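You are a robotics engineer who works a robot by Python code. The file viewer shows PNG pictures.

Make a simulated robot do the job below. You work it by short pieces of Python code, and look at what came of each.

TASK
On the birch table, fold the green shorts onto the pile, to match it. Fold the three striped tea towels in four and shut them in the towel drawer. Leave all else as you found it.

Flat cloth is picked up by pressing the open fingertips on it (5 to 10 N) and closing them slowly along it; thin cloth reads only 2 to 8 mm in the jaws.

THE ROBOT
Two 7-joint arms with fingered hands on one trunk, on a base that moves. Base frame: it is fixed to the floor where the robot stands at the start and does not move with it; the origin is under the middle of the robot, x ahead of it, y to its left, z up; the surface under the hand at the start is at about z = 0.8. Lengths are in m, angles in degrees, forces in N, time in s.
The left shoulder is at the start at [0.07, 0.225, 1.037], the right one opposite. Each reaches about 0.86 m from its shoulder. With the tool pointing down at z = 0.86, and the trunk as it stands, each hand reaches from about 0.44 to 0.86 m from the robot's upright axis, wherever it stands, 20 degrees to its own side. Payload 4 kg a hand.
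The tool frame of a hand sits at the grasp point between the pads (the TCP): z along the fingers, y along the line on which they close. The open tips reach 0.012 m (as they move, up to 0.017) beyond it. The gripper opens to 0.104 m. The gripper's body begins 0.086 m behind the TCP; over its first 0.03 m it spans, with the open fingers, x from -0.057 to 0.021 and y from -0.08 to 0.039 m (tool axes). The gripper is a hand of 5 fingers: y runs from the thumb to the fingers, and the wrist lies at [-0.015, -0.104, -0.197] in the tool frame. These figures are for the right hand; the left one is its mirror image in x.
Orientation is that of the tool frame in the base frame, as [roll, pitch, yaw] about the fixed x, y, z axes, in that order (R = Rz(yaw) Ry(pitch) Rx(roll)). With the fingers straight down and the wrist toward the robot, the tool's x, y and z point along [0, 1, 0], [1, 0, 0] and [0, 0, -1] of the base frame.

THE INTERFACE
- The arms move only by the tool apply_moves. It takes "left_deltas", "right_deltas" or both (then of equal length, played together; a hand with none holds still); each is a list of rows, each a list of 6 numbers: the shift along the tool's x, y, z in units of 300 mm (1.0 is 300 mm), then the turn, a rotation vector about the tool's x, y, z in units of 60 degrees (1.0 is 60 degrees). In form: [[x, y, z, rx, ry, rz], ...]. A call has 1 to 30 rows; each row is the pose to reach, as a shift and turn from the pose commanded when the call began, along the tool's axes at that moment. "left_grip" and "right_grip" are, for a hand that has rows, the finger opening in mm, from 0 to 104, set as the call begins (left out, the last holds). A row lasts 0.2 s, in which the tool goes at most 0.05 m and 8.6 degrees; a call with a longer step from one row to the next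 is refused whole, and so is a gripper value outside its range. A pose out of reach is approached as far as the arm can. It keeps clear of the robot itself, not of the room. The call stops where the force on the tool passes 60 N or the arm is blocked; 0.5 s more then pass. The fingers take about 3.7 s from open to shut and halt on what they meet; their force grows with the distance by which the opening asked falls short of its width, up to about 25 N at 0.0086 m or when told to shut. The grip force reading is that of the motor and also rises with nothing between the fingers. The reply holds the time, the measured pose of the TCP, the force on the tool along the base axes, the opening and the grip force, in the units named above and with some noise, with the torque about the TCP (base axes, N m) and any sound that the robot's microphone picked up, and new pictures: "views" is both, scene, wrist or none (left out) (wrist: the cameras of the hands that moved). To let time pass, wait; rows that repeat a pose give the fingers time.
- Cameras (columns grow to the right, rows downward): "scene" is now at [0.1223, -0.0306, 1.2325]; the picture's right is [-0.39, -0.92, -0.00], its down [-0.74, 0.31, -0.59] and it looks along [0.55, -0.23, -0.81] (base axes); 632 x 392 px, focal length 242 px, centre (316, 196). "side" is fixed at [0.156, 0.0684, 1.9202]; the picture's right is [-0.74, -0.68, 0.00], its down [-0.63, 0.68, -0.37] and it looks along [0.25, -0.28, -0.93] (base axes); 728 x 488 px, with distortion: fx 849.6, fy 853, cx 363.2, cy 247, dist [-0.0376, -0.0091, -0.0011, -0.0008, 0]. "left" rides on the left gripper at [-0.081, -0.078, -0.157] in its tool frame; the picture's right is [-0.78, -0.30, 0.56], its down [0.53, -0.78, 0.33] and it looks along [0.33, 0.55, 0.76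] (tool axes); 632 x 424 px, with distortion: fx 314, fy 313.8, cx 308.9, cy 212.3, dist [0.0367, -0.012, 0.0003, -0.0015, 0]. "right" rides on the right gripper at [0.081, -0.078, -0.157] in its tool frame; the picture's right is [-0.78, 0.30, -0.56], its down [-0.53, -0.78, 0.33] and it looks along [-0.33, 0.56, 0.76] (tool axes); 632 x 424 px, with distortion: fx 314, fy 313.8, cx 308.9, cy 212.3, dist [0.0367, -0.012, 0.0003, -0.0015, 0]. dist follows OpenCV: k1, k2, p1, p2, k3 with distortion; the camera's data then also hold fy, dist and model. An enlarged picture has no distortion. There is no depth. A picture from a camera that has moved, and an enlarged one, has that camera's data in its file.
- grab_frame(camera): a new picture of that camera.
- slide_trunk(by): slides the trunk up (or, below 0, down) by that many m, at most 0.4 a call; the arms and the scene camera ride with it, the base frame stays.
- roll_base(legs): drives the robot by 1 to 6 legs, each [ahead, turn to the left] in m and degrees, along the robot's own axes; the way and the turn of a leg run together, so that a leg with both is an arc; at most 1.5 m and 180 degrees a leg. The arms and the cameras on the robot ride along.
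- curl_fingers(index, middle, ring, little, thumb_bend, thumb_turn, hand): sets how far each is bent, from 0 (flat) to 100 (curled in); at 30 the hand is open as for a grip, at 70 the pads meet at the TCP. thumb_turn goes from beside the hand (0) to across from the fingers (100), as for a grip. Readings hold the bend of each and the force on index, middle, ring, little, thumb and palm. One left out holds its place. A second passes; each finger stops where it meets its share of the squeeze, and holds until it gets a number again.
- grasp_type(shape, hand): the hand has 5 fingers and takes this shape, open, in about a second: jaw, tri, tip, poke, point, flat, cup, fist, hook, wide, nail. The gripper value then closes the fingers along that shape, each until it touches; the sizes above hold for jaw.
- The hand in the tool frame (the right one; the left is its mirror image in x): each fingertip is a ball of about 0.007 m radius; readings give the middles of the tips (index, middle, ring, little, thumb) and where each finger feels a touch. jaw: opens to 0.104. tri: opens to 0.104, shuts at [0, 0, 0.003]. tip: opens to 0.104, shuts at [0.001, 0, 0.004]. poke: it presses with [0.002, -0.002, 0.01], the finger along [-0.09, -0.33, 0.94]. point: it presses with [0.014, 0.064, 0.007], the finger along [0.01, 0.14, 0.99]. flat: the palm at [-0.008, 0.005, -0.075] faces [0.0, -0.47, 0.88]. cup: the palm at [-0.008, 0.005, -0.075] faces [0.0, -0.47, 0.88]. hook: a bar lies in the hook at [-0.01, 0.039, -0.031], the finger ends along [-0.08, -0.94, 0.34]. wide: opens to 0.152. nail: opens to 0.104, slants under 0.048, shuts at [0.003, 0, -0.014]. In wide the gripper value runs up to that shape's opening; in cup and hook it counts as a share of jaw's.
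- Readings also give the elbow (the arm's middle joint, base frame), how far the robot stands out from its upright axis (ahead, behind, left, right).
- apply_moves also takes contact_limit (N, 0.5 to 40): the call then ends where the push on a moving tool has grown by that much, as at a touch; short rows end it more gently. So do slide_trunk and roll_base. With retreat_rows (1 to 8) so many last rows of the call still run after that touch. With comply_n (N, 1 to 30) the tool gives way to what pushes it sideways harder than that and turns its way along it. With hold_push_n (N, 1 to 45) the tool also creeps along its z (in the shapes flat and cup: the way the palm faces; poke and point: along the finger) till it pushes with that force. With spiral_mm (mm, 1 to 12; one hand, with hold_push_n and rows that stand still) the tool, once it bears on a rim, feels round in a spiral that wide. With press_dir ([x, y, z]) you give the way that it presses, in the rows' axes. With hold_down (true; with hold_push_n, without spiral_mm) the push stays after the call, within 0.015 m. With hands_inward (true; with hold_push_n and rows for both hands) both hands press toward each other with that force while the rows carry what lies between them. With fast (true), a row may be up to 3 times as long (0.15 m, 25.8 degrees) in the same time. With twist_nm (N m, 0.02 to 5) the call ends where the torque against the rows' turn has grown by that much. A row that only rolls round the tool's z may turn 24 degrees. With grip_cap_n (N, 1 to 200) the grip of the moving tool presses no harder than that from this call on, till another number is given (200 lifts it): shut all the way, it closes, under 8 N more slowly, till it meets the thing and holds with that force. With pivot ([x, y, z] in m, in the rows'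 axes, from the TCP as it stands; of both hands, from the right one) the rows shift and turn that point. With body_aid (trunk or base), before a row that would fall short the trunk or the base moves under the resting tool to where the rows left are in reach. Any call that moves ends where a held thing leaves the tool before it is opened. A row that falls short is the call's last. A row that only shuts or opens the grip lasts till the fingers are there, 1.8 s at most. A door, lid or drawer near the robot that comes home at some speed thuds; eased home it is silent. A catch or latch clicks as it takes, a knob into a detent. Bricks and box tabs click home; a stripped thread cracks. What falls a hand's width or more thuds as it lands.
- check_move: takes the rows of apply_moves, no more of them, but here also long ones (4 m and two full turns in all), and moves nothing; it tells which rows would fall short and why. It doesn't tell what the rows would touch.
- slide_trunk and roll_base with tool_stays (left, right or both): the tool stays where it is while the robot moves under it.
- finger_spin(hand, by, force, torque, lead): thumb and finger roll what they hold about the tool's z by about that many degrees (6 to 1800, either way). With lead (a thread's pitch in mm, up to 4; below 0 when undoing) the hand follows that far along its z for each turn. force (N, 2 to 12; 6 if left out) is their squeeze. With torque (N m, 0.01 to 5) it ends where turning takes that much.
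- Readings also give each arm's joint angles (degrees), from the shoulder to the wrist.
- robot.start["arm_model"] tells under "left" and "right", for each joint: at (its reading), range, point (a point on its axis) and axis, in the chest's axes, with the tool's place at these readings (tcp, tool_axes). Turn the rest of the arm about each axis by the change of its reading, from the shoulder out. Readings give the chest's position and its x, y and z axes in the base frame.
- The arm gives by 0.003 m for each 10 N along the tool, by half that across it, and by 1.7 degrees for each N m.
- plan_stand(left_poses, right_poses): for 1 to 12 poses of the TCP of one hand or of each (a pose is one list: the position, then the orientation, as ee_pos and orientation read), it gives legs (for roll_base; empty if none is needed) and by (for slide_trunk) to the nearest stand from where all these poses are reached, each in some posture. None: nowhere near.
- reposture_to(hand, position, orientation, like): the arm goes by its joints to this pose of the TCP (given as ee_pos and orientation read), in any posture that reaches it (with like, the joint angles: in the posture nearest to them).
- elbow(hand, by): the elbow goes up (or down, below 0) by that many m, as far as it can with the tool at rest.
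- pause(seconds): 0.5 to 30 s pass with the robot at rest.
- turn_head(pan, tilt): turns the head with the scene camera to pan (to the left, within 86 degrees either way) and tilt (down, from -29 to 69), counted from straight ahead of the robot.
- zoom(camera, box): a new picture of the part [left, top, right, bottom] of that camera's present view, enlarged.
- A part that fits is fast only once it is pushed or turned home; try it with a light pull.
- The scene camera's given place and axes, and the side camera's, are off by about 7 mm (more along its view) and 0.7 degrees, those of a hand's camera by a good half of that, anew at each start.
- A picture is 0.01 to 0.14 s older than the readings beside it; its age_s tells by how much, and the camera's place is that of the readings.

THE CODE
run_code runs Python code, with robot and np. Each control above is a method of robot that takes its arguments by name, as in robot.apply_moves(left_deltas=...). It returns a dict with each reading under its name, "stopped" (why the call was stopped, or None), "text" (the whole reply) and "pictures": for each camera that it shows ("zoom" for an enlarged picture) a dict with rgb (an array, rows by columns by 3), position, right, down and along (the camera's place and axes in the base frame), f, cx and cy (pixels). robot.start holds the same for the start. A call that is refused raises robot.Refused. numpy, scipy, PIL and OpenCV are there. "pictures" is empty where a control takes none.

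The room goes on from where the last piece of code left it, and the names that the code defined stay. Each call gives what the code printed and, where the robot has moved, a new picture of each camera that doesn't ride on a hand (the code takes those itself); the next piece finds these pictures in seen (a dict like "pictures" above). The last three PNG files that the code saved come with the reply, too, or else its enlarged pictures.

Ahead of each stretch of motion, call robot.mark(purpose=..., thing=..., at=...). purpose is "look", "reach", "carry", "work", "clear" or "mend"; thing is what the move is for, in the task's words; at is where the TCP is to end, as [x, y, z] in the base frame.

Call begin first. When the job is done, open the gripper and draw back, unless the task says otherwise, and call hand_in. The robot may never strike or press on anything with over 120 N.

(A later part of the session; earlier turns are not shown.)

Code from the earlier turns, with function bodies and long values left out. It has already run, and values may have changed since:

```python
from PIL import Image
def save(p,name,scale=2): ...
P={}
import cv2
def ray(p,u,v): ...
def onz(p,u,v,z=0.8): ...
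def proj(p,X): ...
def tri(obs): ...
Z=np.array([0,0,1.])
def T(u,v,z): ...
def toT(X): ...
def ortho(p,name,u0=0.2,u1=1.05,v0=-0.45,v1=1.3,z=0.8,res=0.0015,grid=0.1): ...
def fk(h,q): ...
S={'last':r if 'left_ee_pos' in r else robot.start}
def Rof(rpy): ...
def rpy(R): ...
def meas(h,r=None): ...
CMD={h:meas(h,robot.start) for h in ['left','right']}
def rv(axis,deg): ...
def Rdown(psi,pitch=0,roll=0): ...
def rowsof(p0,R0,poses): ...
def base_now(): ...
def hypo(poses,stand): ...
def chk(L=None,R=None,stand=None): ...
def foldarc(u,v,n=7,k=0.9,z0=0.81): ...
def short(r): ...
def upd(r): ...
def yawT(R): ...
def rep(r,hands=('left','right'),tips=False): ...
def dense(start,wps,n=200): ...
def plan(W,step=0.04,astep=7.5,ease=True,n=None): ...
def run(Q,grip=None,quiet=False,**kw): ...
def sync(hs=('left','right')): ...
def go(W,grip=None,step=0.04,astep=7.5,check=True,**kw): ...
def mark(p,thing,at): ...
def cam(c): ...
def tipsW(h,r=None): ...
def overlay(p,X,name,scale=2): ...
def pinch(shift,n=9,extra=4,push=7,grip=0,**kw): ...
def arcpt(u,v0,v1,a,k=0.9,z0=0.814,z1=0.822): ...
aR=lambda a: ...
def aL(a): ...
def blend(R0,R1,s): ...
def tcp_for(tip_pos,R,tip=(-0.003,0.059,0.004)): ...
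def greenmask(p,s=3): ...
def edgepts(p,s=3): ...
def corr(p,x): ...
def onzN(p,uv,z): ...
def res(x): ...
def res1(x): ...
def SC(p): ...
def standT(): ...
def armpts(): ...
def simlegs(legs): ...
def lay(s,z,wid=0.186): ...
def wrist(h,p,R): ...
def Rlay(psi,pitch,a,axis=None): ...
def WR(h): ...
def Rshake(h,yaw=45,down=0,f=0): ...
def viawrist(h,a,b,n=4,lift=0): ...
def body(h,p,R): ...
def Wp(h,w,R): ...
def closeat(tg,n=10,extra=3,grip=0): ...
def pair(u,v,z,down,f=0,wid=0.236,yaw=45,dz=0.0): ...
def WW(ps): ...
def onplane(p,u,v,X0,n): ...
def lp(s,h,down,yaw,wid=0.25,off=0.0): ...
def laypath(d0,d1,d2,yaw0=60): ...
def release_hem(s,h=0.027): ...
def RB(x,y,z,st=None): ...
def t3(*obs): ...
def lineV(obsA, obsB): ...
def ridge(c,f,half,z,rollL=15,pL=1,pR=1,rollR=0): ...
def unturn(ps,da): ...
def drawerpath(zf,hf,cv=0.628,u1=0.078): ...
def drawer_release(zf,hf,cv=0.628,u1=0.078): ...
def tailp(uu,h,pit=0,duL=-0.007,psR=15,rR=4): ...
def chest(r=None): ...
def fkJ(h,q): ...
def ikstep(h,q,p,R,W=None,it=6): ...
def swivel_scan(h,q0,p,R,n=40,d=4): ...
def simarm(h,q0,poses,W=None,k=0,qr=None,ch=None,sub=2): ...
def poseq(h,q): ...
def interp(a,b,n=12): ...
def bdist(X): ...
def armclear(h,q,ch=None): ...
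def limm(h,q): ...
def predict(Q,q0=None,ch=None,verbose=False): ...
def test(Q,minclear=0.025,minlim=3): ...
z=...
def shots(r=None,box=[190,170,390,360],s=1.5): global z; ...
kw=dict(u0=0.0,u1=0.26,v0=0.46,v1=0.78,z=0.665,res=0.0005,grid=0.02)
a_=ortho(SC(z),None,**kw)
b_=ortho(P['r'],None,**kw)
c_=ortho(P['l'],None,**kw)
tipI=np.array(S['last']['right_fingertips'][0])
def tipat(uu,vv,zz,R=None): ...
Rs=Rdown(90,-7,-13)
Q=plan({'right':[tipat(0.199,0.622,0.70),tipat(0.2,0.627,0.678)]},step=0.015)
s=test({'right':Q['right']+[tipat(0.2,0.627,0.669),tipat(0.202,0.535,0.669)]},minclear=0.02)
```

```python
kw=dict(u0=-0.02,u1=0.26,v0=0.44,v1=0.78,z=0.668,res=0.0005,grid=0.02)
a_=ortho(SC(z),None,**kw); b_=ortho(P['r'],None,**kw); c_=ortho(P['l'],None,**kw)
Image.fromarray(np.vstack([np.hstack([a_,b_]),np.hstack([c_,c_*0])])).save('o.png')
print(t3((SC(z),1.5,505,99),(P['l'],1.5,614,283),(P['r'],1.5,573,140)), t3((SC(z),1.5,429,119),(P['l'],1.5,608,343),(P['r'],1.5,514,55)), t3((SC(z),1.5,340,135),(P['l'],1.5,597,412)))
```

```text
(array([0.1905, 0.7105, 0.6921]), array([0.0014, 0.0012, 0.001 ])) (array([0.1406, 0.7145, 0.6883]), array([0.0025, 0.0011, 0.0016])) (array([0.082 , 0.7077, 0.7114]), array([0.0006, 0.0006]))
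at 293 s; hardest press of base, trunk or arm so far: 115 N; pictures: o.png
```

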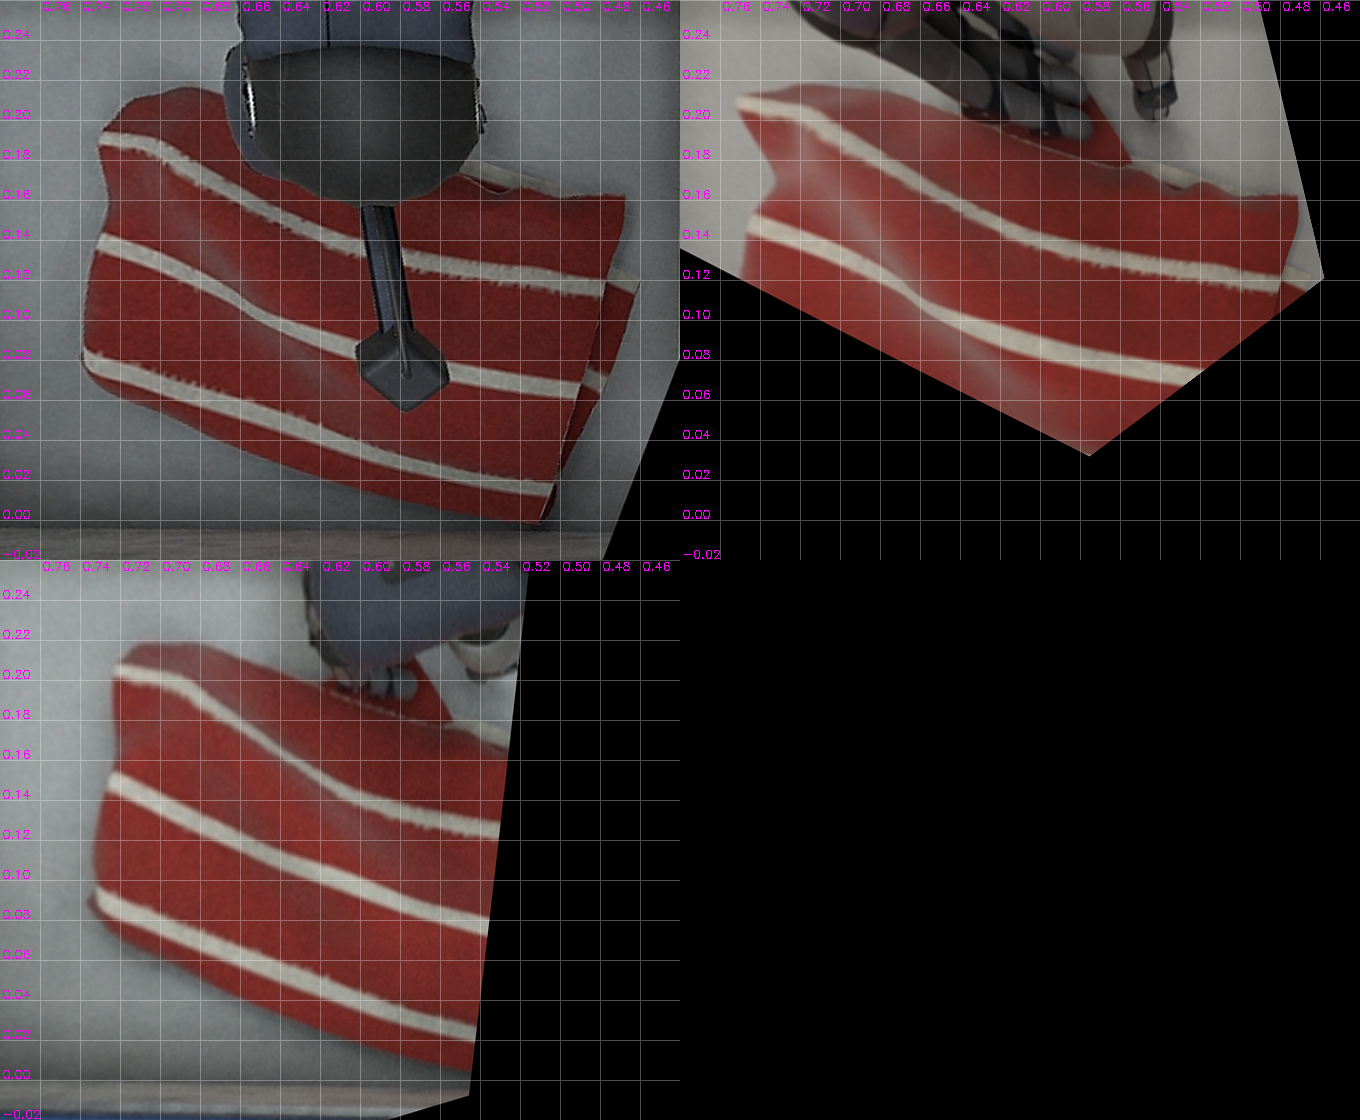

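```python
Rl=Rdown(-8,-1,7); p1=T(0.122,0.703,0.686)
mark('mend','red striped tea towel',T(0.092,0.735,0.676))
Q=plan({'left':[(T(0.11,0.70,0.77),Rl),(p1,Rl)]},step=0.03)
s=test({'left':Q['left']+[(T(0.122,0.703,0.674),Rl),(T(0.092,0.738,0.674),Rdown(0,-1,7))]},minclear=0.018); print(s,S['pred'])
if not s:
    r=run(Q,quiet=True)
    pr_,Rr_=CMD['right']; n=9
    Ql=[(p1,Rl)]*8+[(p1+T(-0.03,0.033,0)*(i+1)/n,blend(Rl,Rdown(0,-1,7),(i+1)/n)) for i in range(n)]
    Qr=[(pr_,Rr_)]*8+[(pr_+T(-0.002,-0.036,0)*(i+1)/n,Rr_) for i in range(n)]
    r=run({'left':Ql,'right':Qr},hold_push_n=5,views='wrist',quiet=True); rep(r,tips=True)
    shots(r,[225,205,345,320])
```

```text
{} {'left': {'clear': (0.02, 'dfront', 13), 'row': 11, 'lim': (39.6, 4), 'limrow': 0, 'q': array([ 48.,  18., -56.,  51.,  79., -53., -67.]), 'elb': array([-0.185,  0.485,  0.952]), 'minz': np.float64(0.946)}}
t 298.9 stopped: None
  left T [0.0915 0.7372 0.6758] err mm [ 0.1 -0.4  2.4] ang 0.0 F [ 2.8 -0.7  1.9] gap 0.0243 gf 0.2 [0.0, 0.0, 0.0, 0.1, 0.0, 0.1] q [47.7, 17.6, -54.4, 50.8, 77.3, -54.0, -66.5] elb [-0.18  0.48  0.95]
    tips [[np.float64(0.111), np.float64(0.732), np.float64(0.67)], [np.float64(0.11), np.float64(0.748), np.float64(0.674)], [np.float64(0.111), np.float64(0.765), np.float64(0.679)], [np.float64(0.113), np.float64(0.778), np.float64(0.692)], [np.float64(0.071), np.float64(0.737), np.float64(0.673)]]
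  right T [0.2037 0.5275 0.6767] err mm [-0.2  0.1  2.9] ang 0.0 F [0.6 2.4 5.8] gap 0.0246 gf 0.1 [3.5, 0.1, 0.0, 0.0, 0.0, 0.0] q [71.1, 18.7, -119.8, 101.0, 28.4, -70.7, 90.2] elb [0.43 0.39 1.04]
    tips [[np.float64(0.199), np.float64(0.544), np.float64(0.669)], [np.float64(0.215), np.float64(0.546), np.float64(0.673)], [np.float64(0.23), np.float64(0.548), np.float64(0.679)], [np.float64(0.243), np.float64(0.551), np.float64(0.695)], [np.float64(0.205), np.float64(0.507), np.float64(0.676)]]
  * right_touch : [[0.0096, 0.0194, 0.012], None, None, None, None]
  * left joints allow a turn about the tool's z of : [20.0, -140.0]
  * right joints allow a turn about the tool's z of : [120.0, -50.0]
  * hardest press of base, trunk or arm so far : 115 N
  * stops so far : 1
at 299 s; hardest press of base, trunk or arm so far: 115 N; pictures: scene, side, right.png, left.png, a.png
```

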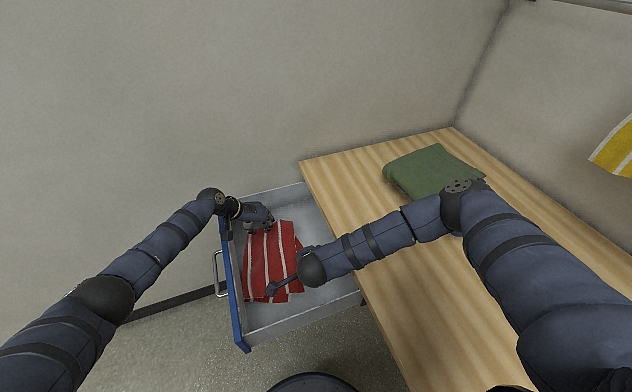

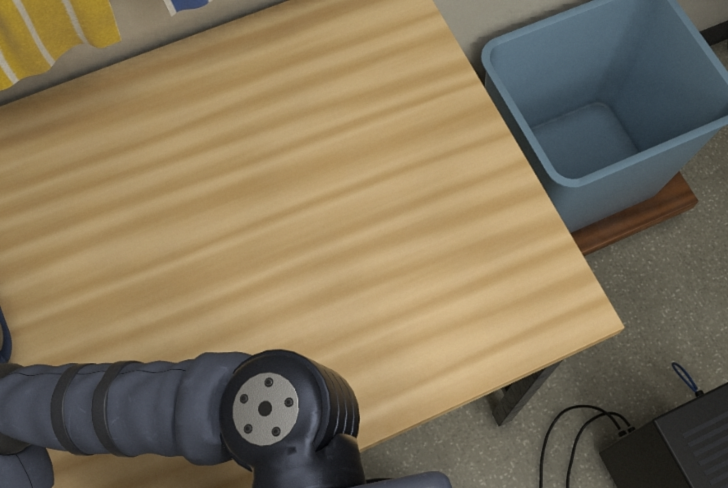

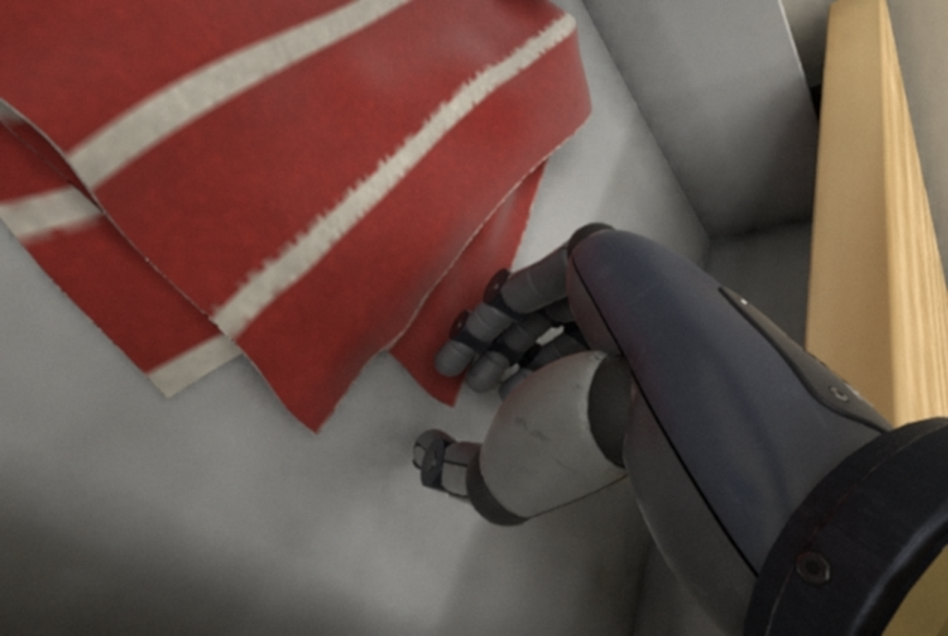

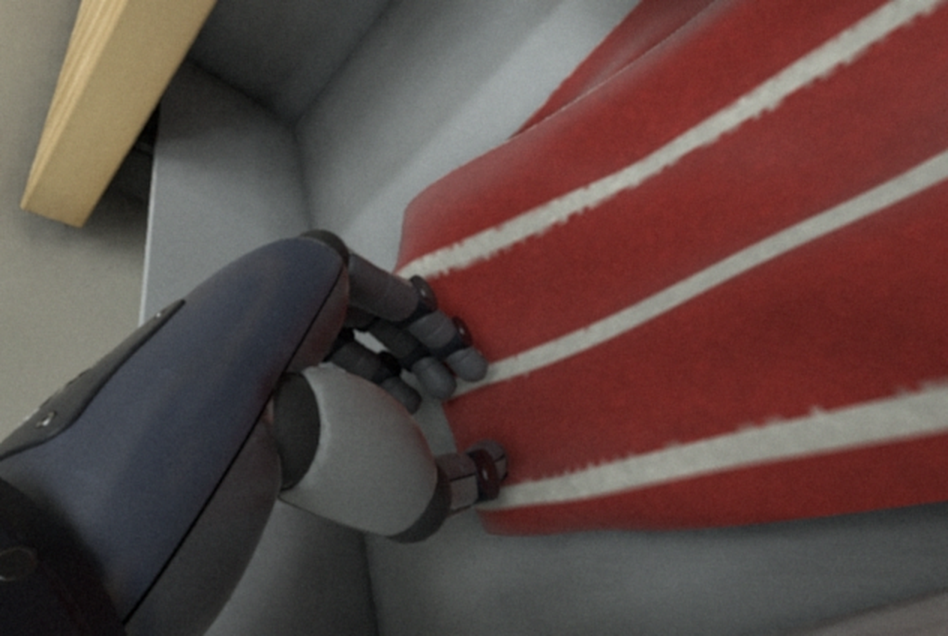

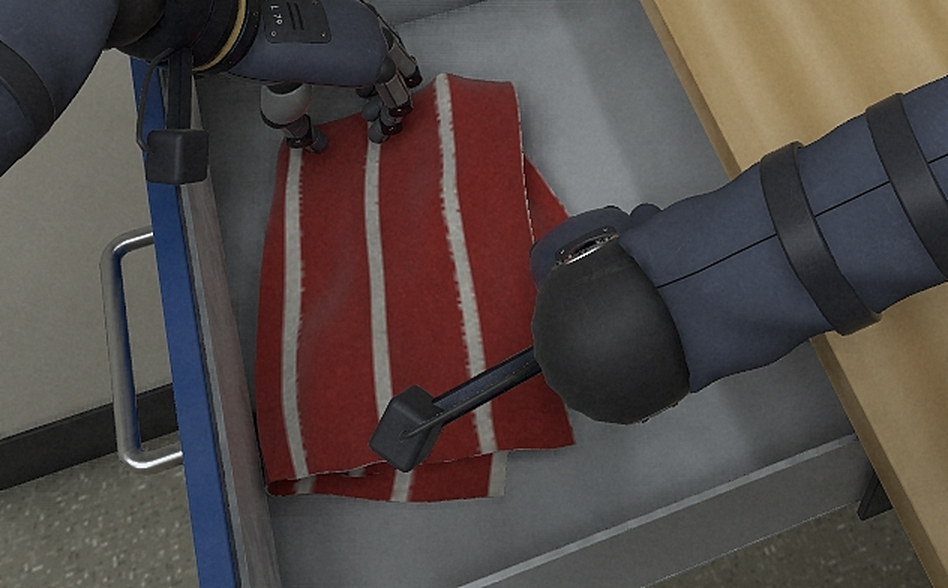

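```python
kw=dict(u0=-0.02,u1=0.26,v0=0.44,v1=0.78,z=0.666,res=0.0005,grid=0.02)
a_=ortho(SC(z),None,**kw); b_=ortho(P['r'],None,**kw); c_=ortho(P['l'],None,**kw)
Image.fromarray(np.vstack([np.hstack([a_,b_]),np.hstack([c_,c_*0])])).save('o.png')
```

```text
at 299 s; hardest press of base, trunk or arm so far: 115 N; pictures: o.png
```

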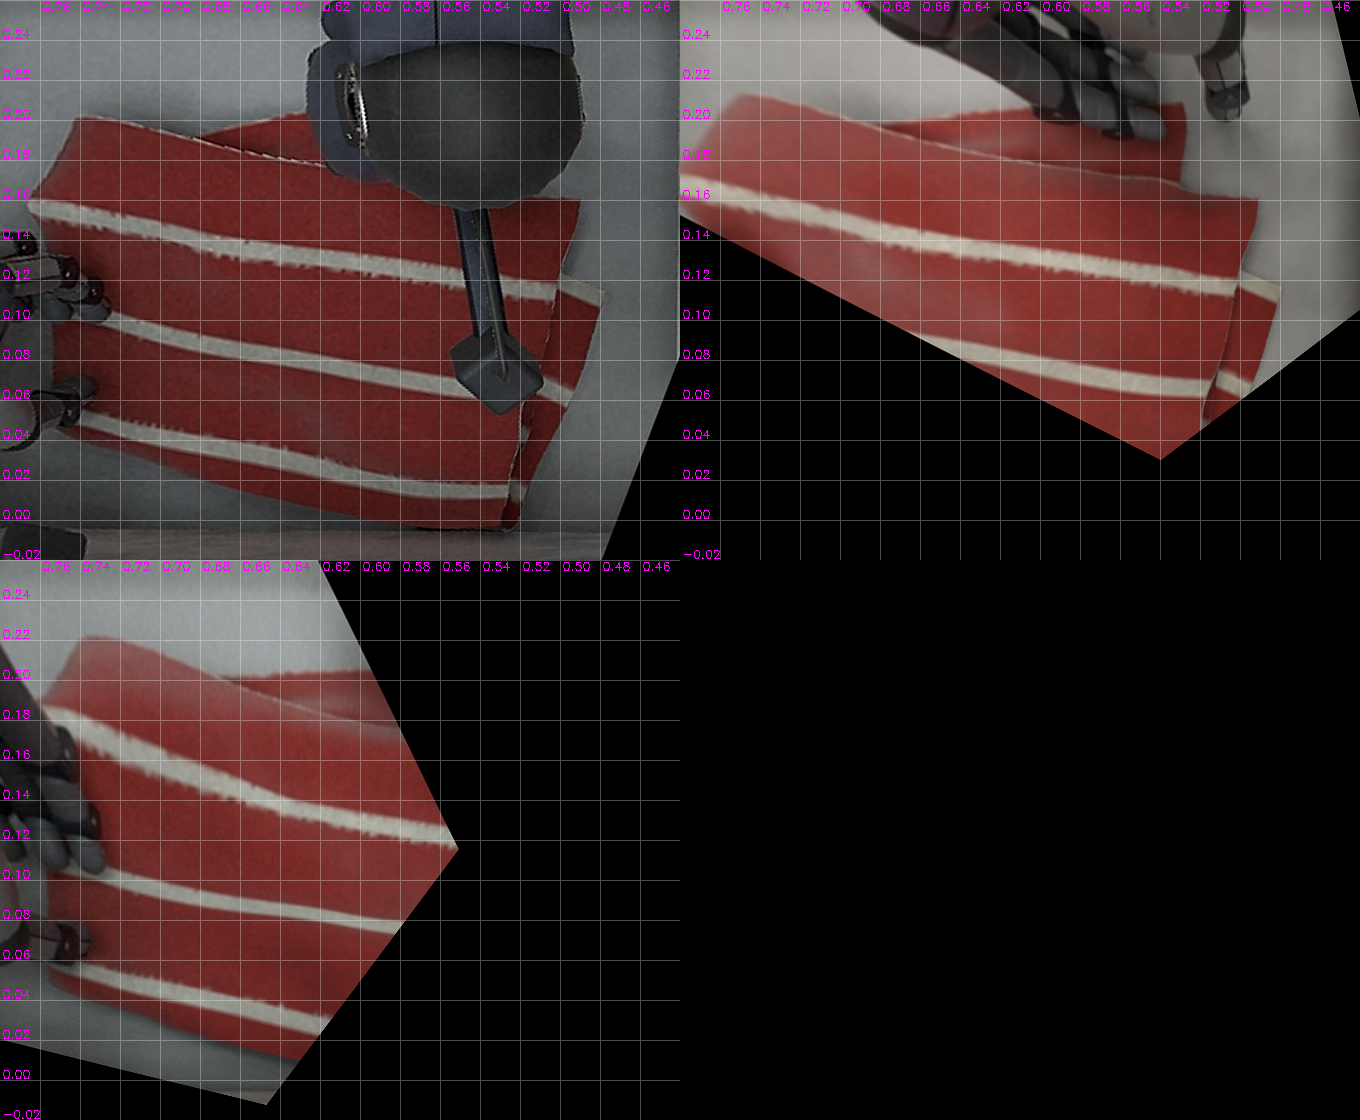

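```python
def twotip(I,Th,zz,roll=0):
    I=np.array(I); Th=np.array(Th); d=np.linalg.norm(I-Th); g=np.sqrt(d*d-0.0055**2)-0.014
    psi=np.degrees(np.arctan2(*(I-Th)[::-1])-np.arctan2(0.0055,g+0.014)); R=Rdown(psi,0.5,roll)
    p=T(*I,0)-R@np.array([0.0055,g/2+0.007,0.004]); p[2]=zz
    return (p,R),g*1000,psi
A,g0,ps0=twotip((0.2,0.543),(0.105,0.514),0.686); Bp,g1,ps1=twotip((0.198,0.541),(0.146,0.517),0.686); print(g0,ps0,g1,ps1)
p,R=CMD['right']
W={'right':[(p+0.022*Z,R),(T(0.175,0.528,0.712),Rdown(50,-2,-4)),(A[0]+0.02*Z,A[1]),A]}
Q=plan(W,step=0.015,astep=7)
s=test({'right':Q['right']+[(A[0]-0.012*Z,A[1]),(Bp[0]-0.012*Z,Bp[1])]},minclear=0.02); print(s,S['pred'],len(Q['right']))
if not s:
    mark('mend','red striped tea towel',Bp[0]-0.012*Z)
    r=run({'right':Q['right'][:3]},quiet=True)
    r=run({'right':Q['right'][3:]},{'right':float(g0)},quiet=True)
    r=run({'right':[A]*8},hold_push_n=8,views='wrist',quiet=True); rep(r,['right'],tips=True)
    shots(r,[225,205,345,320])
```

```text
85.1753497599076 13.801280029006065 43.00657856774079 19.264295262558903
{} {'right': {'clear': (0.029, 'table', 14), 'row': 0, 'lim': (3.4, 6), 'limrow': 13, 'q': array([  55.,    6., -101.,   85.,   34., -105.,  144.]), 'elb': array([0.357, 0.378, 0.964]), 'minz': np.float64(0.958)}} 16
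t 305.1 stopped: None
  right T [0.1535 0.525  0.6737] err mm [-0.3 -1.1  1.7] ang 0.0 F [0.2 0.5 4.1] gap 0.0845 gf 0.1 [0.1, 0.1, 0.1, 0.0, 0.0, 0.0] q [53.1, 2.0, -98.6, 80.1, 34.8, -108.3, 147.1] elb [0.33 0.38 0.96]
    tips [[np.float64(0.201), np.float64(0.542), np.float64(0.671)], [np.float64(0.204), np.float64(0.525), np.float64(0.67)], [np.float64(0.208), np.float64(0.51), np.float64(0.675)], [np.float64(0.21), np.float64(0.496), np.float64(0.69)], [np.float64(0.104), np.float64(0.512), np.float64(0.67)]]
  * left_mean force : [0.45, -1.61, 3.37]
  * right_mean force : [0.08, -0.08, 1.64]
  * right joints allow a turn about the tool's z of : [40.0, -360.0]
  * hardest press of base, trunk or arm so far : 115 N
  * stops so far : 1
at 305 s; hardest press of base, trunk or arm so far: 115 N; pictures: scene, side, right.png, left.png, a.png
```

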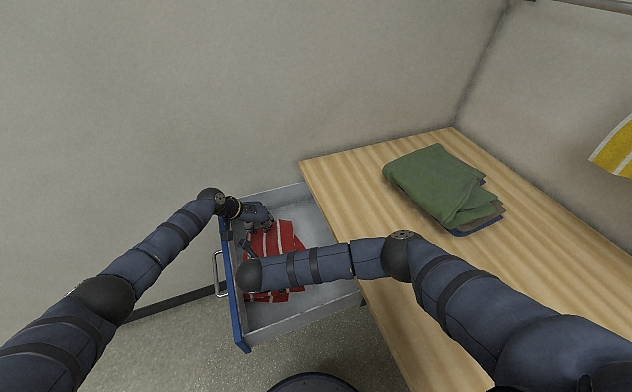

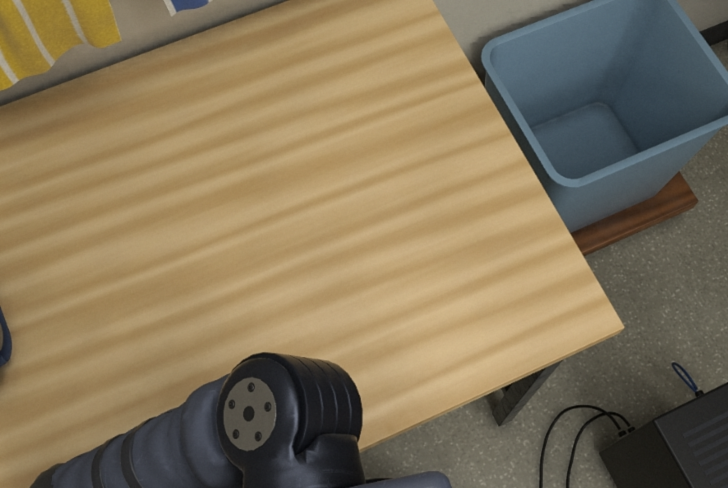

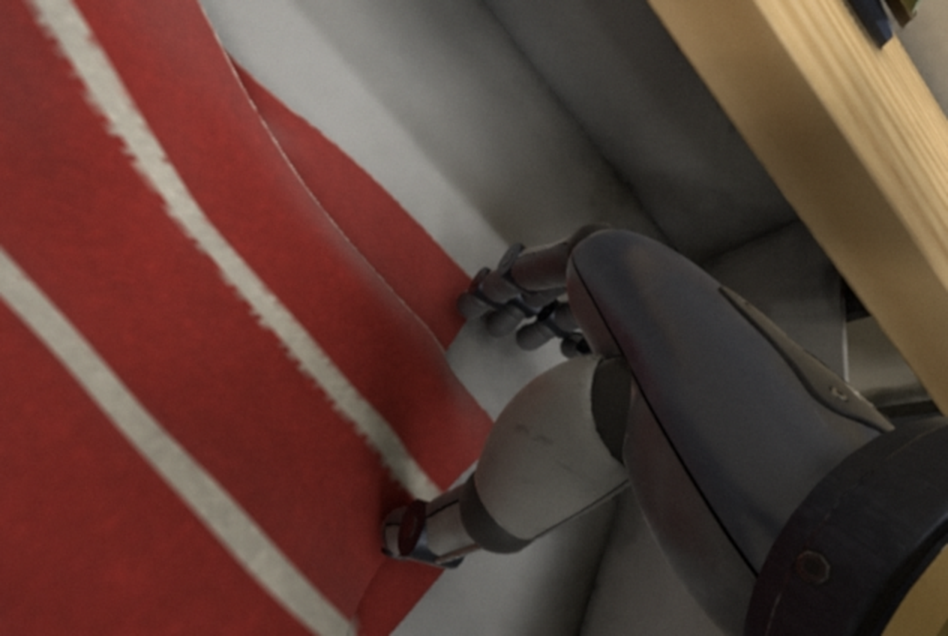

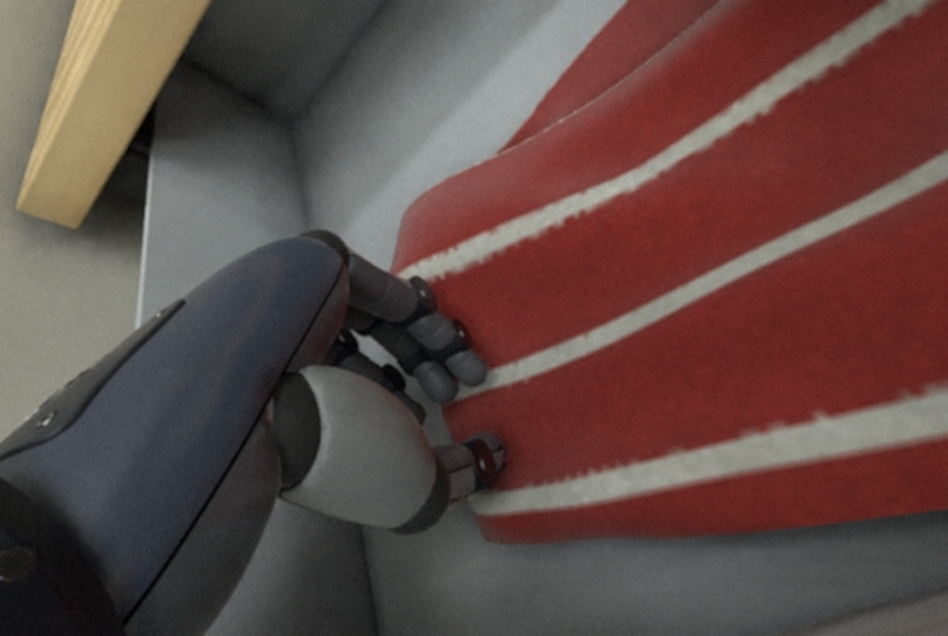

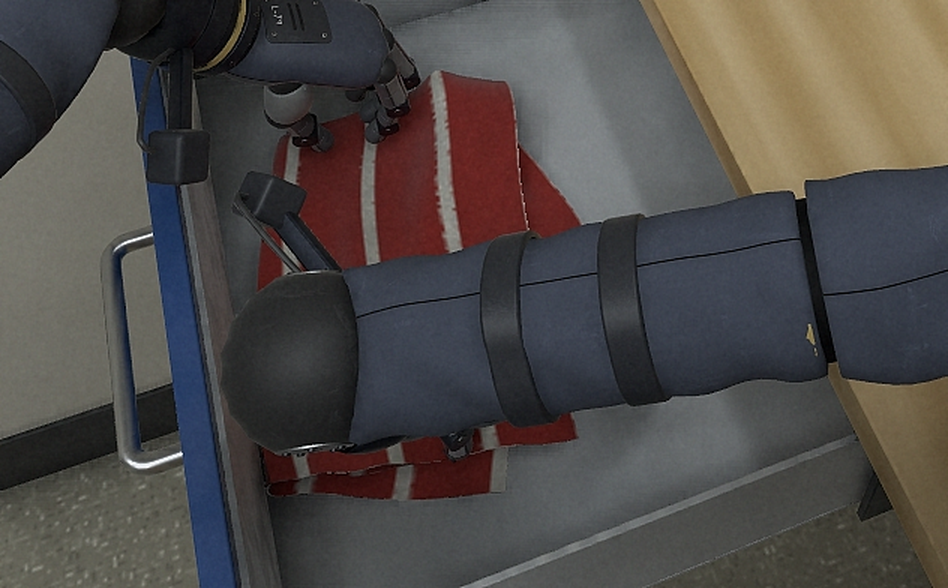

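```python
p,R=CMD['right']; tp=Bp[0].copy(); tp[2]=p[2]; tp+=T(-0.001,-0.003,0)
rows=[(p,R)]*2+[(p+(tp-p)*min(1,(i+1)/8),blend(R,Bp[1],(i+1)/8)) for i in range(10)]
r=run({'right':rows},{'right':42},hold_push_n=8,views='wrist',quiet=True); rep(r,['right'],tips=True)
shots(r,[225,205,345,320])
```

```text
t 308.4 stopped: None
  right T [0.169  0.5235 0.6736] err mm [-2.7  0.5  3.7] ang 0.0 F [-2.2  1.4  7.9] gap 0.0221 gf 0.5 [0.1, 0.0, 0.1, 0.0, 0.1, 0.0] q [54.0, 6.5, -100.2, 85.7, 32.5, -105.6, 144.6] elb [0.36 0.38 0.96]
    tips [[np.float64(0.181), np.float64(0.533), np.float64(0.67)], [np.float64(0.189), np.float64(0.518), np.float64(0.669)], [np.float64(0.189), np.float64(0.502), np.float64(0.674)], [np.float64(0.195), np.float64(0.488), np.float64(0.686)], [np.float64(0.151), np.float64(0.52), np.float64(0.672)]]
  * left_mean force : [0.75, -1.28, 3.16]
  * right_mean force : [-1.59, 2.28, 8.0]
  * right joints allow a turn about the tool's z of : [40.0, -360.0]
  * hardest press of base, trunk or arm so far : 115 N
  * stops so far : 1
at 308 s; hardest press of base, trunk or arm so far: 115 N; pictures: scene, side, right.png, left.png, a.png
```

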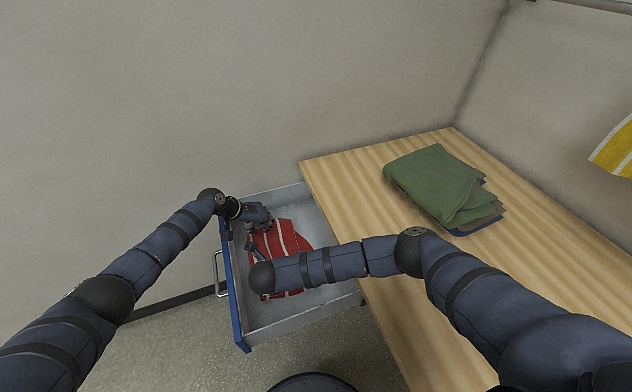

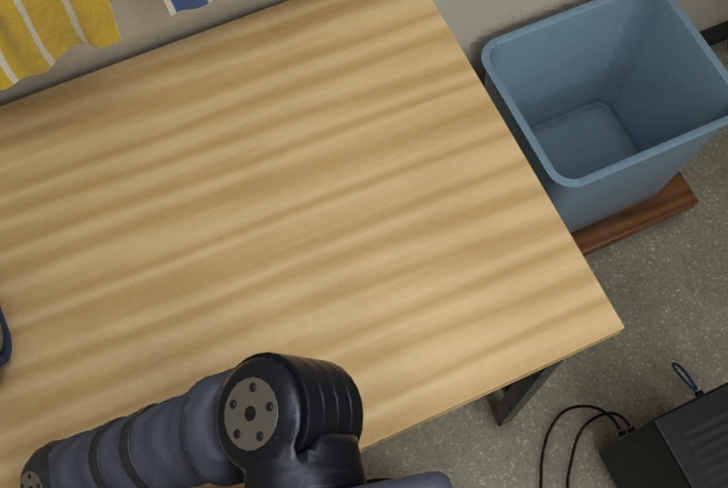

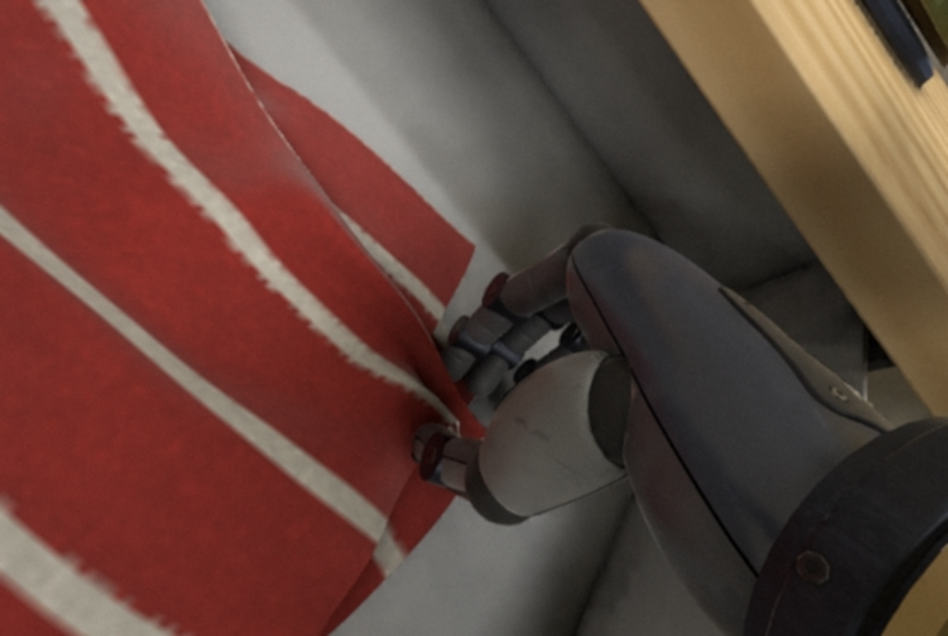

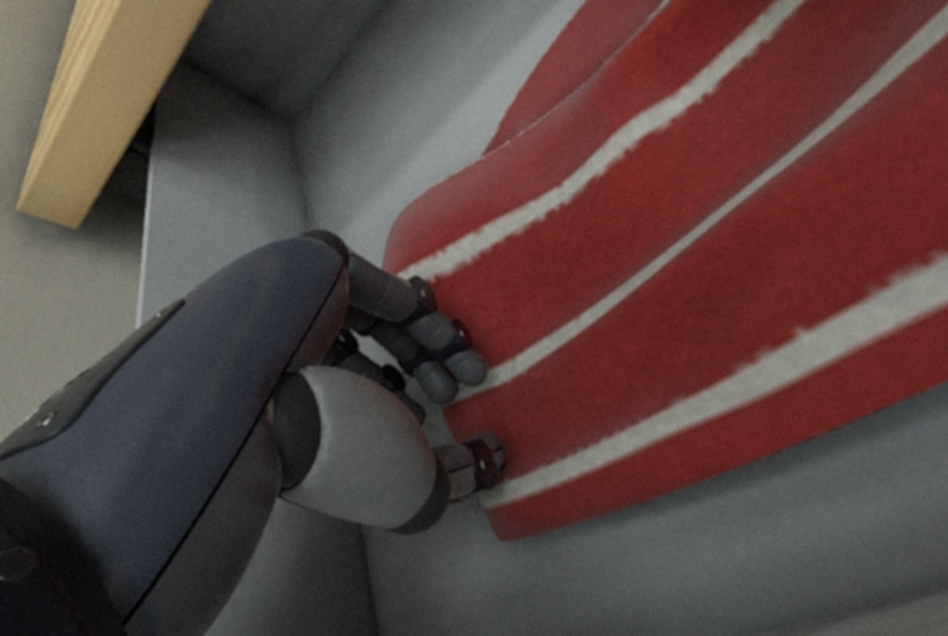

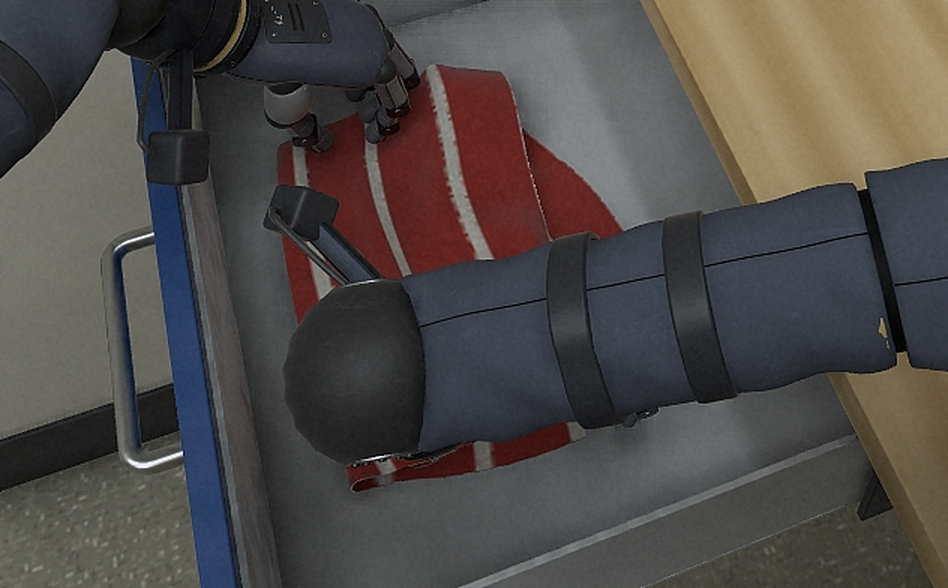

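```python
kw=dict(u0=0.0,u1=0.28,v0=0.44,v1=0.78,z=0.666,res=0.0005,grid=0.02)
a_=ortho(SC(z),None,**kw); b_=ortho(P['r'],None,**kw); c_=ortho(P['l'],None,**kw)
Image.fromarray(np.vstack([np.hstack([a_,b_]),np.hstack([c_,c_*0])])).save('o.png')
```

```text
at 308 s; hardest press of base, trunk or arm so far: 115 N; pictures: o.png
```

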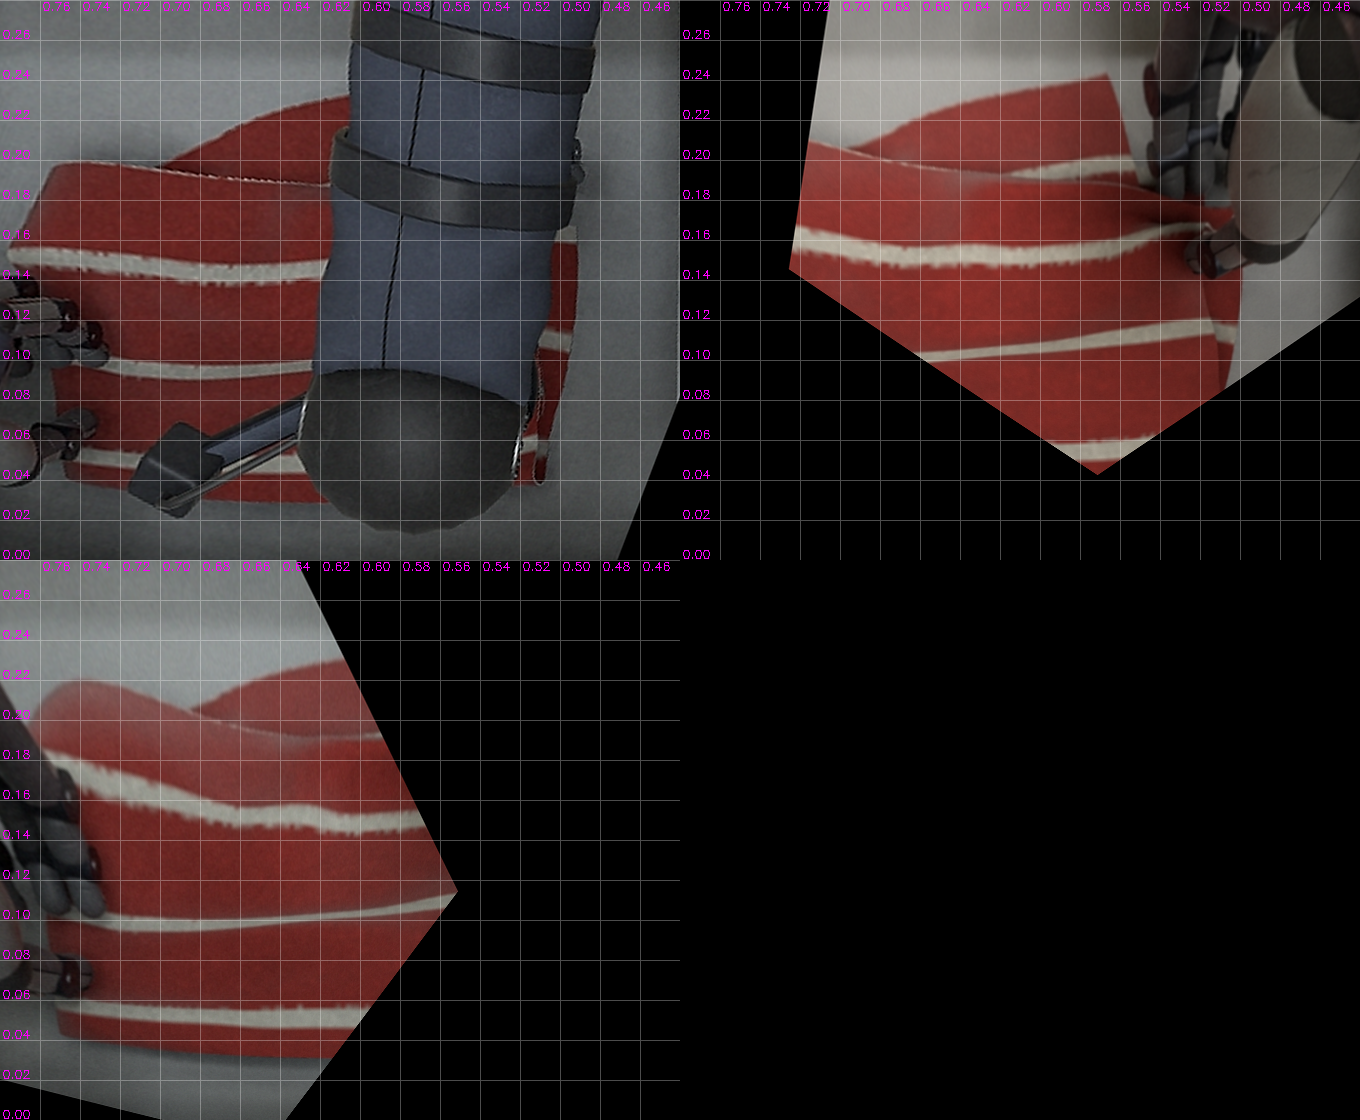

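```python
def twotip(I,Th,zz,pitch=0.5,roll=0):
    I=np.array(I); Th=np.array(Th); d=np.linalg.norm(I-Th); g=np.sqrt(d*d-0.0055**2)-0.014
    psi=np.degrees(np.arctan2(*(I-Th)[::-1])-np.arctan2(0.0055,g+0.014)); R=Rdown(psi,pitch,roll)
    p=T(*I,0)-R@np.array([0.0055,g/2+0.007,0.004]); p[2]=zz
    return (p,R),g*1000,psi
A,g0,ps0=twotip((0.225,0.588),(0.146,0.518),0.684,-1); print(g0,ps0,toT(A[0]))
p,R=CMD['right']
Q1=[(p+T(0,0,0.008)*(i+1),R) for i in range(4)]
keep=CMD['right']; CMD['right']=Q1[-1]
Q2=plan({'right':[(A[0]+0.02*Z,A[1])]},n=9)['right']; CMD['right']=keep
Q2+=[(A[0]+0.02*Z,A[1])]*2+[(A[0]+0.01*Z,A[1]),A]
s=test({'right':Q1+Q2},minclear=0.02,minlim=2); print(s,S['pred'])
if not s:
    mark('mend','red striped tea towel',T(0.173,0.53,0.674))
    r=run({'right':Q1},{'right':32},quiet=True); print(r['stopped'],r['right_finger_gap'])
    r=run({'right':Q2[:-2]},{'right':float(g0)},quiet=True,views='wrist'); print(r['stopped'],r['right_finger_gap'])
    P['r']=r['pictures']['right']; save(P['r'],'right.png',1.5)
    im=ortho(P['r'],None,**kw)
    for X in tipsW('right'):
        t=toT(X); cv2.circle(im,(int((kw['v1']-t[1])/kw['res']),int((kw['u1']-t[0])/kw['res'])),14,(0,255,0),1)
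    Image.fromarray(im).save('o.png')
```

```text
91.40754242462917 38.556485777623976 [0.1873 0.5509 0.684 ]
{} {'right': {'clear': (0.039, 'dnear', 14), 'row': 0, 'lim': (5.8, 6), 'limrow': 3, 'q': array([  60.,   12., -105.,   91.,   30.,  -94.,  129.]), 'elb': array([0.394, 0.381, 0.989]), 'minz': np.float64(0.962)}}
None 0.0342
None 0.0918
at 312 s; hardest press of base, trunk or arm so far: 115 N; pictures: scene, side, right.png, o.png
```

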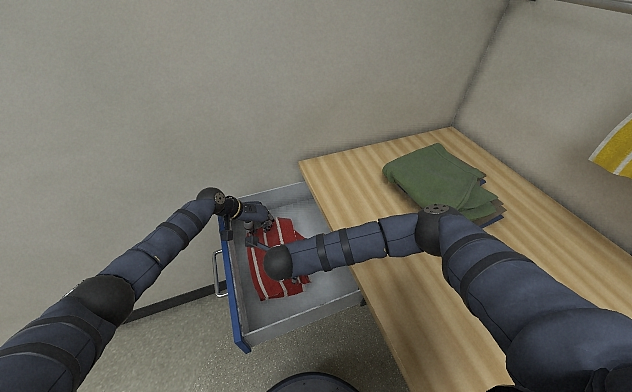

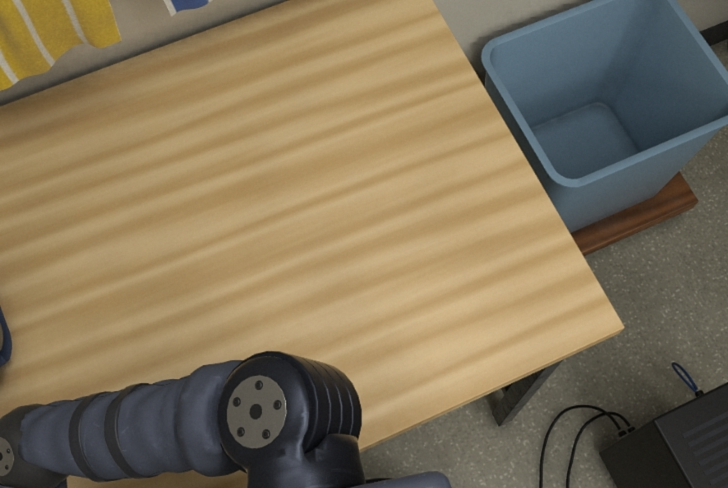

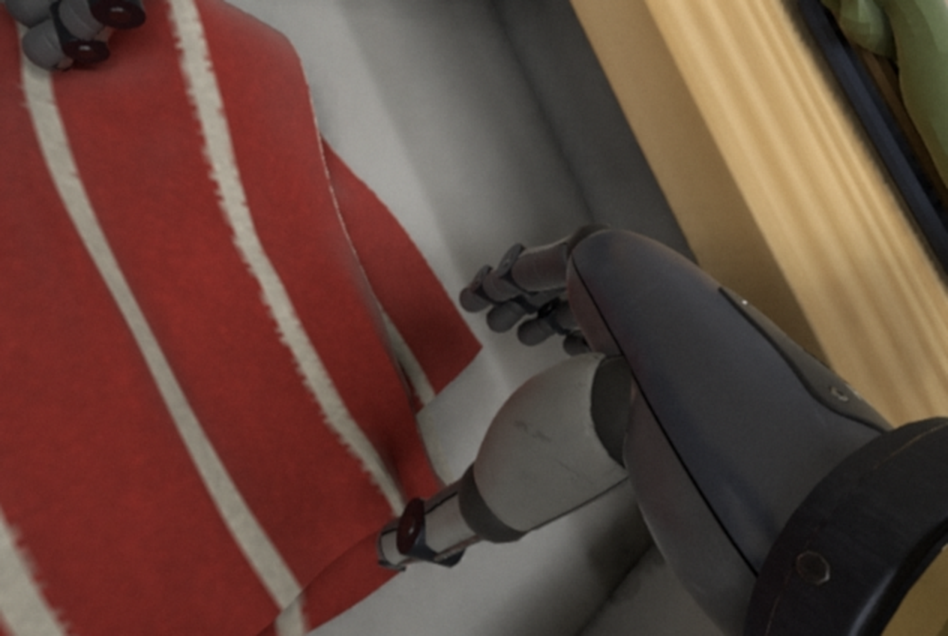

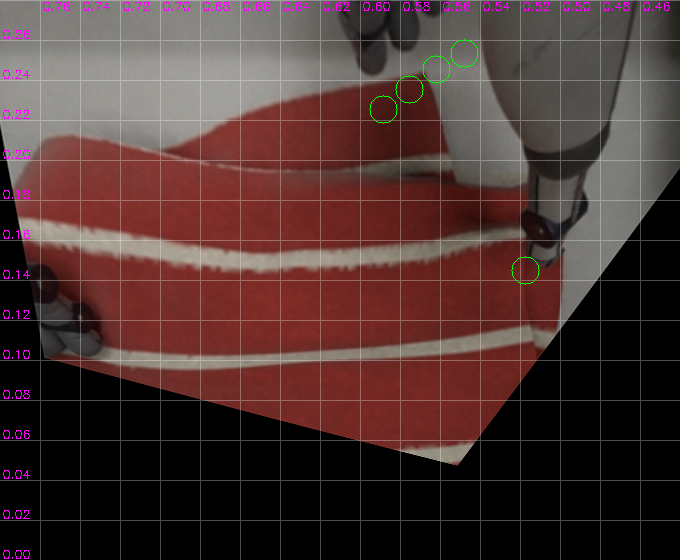

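```python
A2=(A[0]+T(0,0.002,0),A[1])
r=run({'right':[(A2[0]+0.01*Z,A2[1]),A2]},quiet=True)
r=run({'right':[A2]*8},hold_push_n=9,quiet=True); rep(r,['right'],tips=True)
Bp,g1,ps1=twotip((0.197,0.551),(0.148,0.519),CMD['right'][0][2],-1); print(g1,ps1)
p,R=CMD['right']
rows=[(p,R)]+[(p+(Bp[0]-p)*min(1,(i+1)/8),blend(R,Bp[1],(i+1)/8)) for i in range(9)]
r=run({'right':rows},{'right':62},hold_push_n=9,views='wrist',quiet=True); rep(r,['right'],tips=True)
shots(r,[225,205,345,320])
```

```text
t 314.9 stopped: None
  right T [0.1866 0.5529 0.6731] err mm [-0.2  0.3  4. ] ang 0.0 F [-0.2 -2.3 10.1] gap 0.0931 gf 0.0 [0.1, 0.0, 0.1, 0.1, 0.0, 0.1] q [58.6, 11.4, -104.4, 88.9, 28.6, -94.0, 128.5] elb [0.39 0.38 0.98]
    tips [[np.float64(0.225), np.float64(0.591), np.float64(0.669)], [np.float64(0.235), np.float64(0.578), np.float64(0.669)], [np.float64(0.245), np.float64(0.564), np.float64(0.673)], [np.float64(0.253), np.float64(0.551), np.float64(0.689)], [np.float64(0.145), np.float64(0.519), np.float64(0.67)]]
  * left_mean force : [0.43, -1.45, 3.24]
  * right_mean force : [-0.9, -1.05, 5.01]
  * right joints allow a turn about the tool's z of : [80.0, -360.0]
  * hardest press of base, trunk or arm so far : 115 N
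  * stops so far : 1
44.264483178004795 27.754418220094305
t 318.0 stopped: None
  right T [0.1743 0.5342 0.6727] err mm [0.2 1.7 4.5] ang 0.0 F [0.7 2.6 8. ] gap 0.0301 gf 0.6 [0.1, 0.1, 0.0, 0.1, 0.1, 0.1] q [55.0, 9.1, -100.6, 87.8, 30.0, -101.0, 136.6] elb [0.37 0.37 0.96]
    tips [[np.float64(0.189), np.float64(0.548), np.float64(0.67)], [np.float64(0.197), np.float64(0.534), np.float64(0.67)], [np.float64(0.2), np.float64(0.517), np.float64(0.672)], [np.float64(0.21), np.float64(0.504), np.float64(0.685)], [np.float64(0.153), np.float64(0.523), np.float64(0.67)]]
  * right joints allow a turn about the tool's z of : [60.0, -360.0]
  * hardest press of base, trunk or arm so far : 115 N
  * stops so far : 1
at 318 s; hardest press of base, trunk or arm so far: 115 N; pictures: scene, side, right.png, left.png, a.png
```

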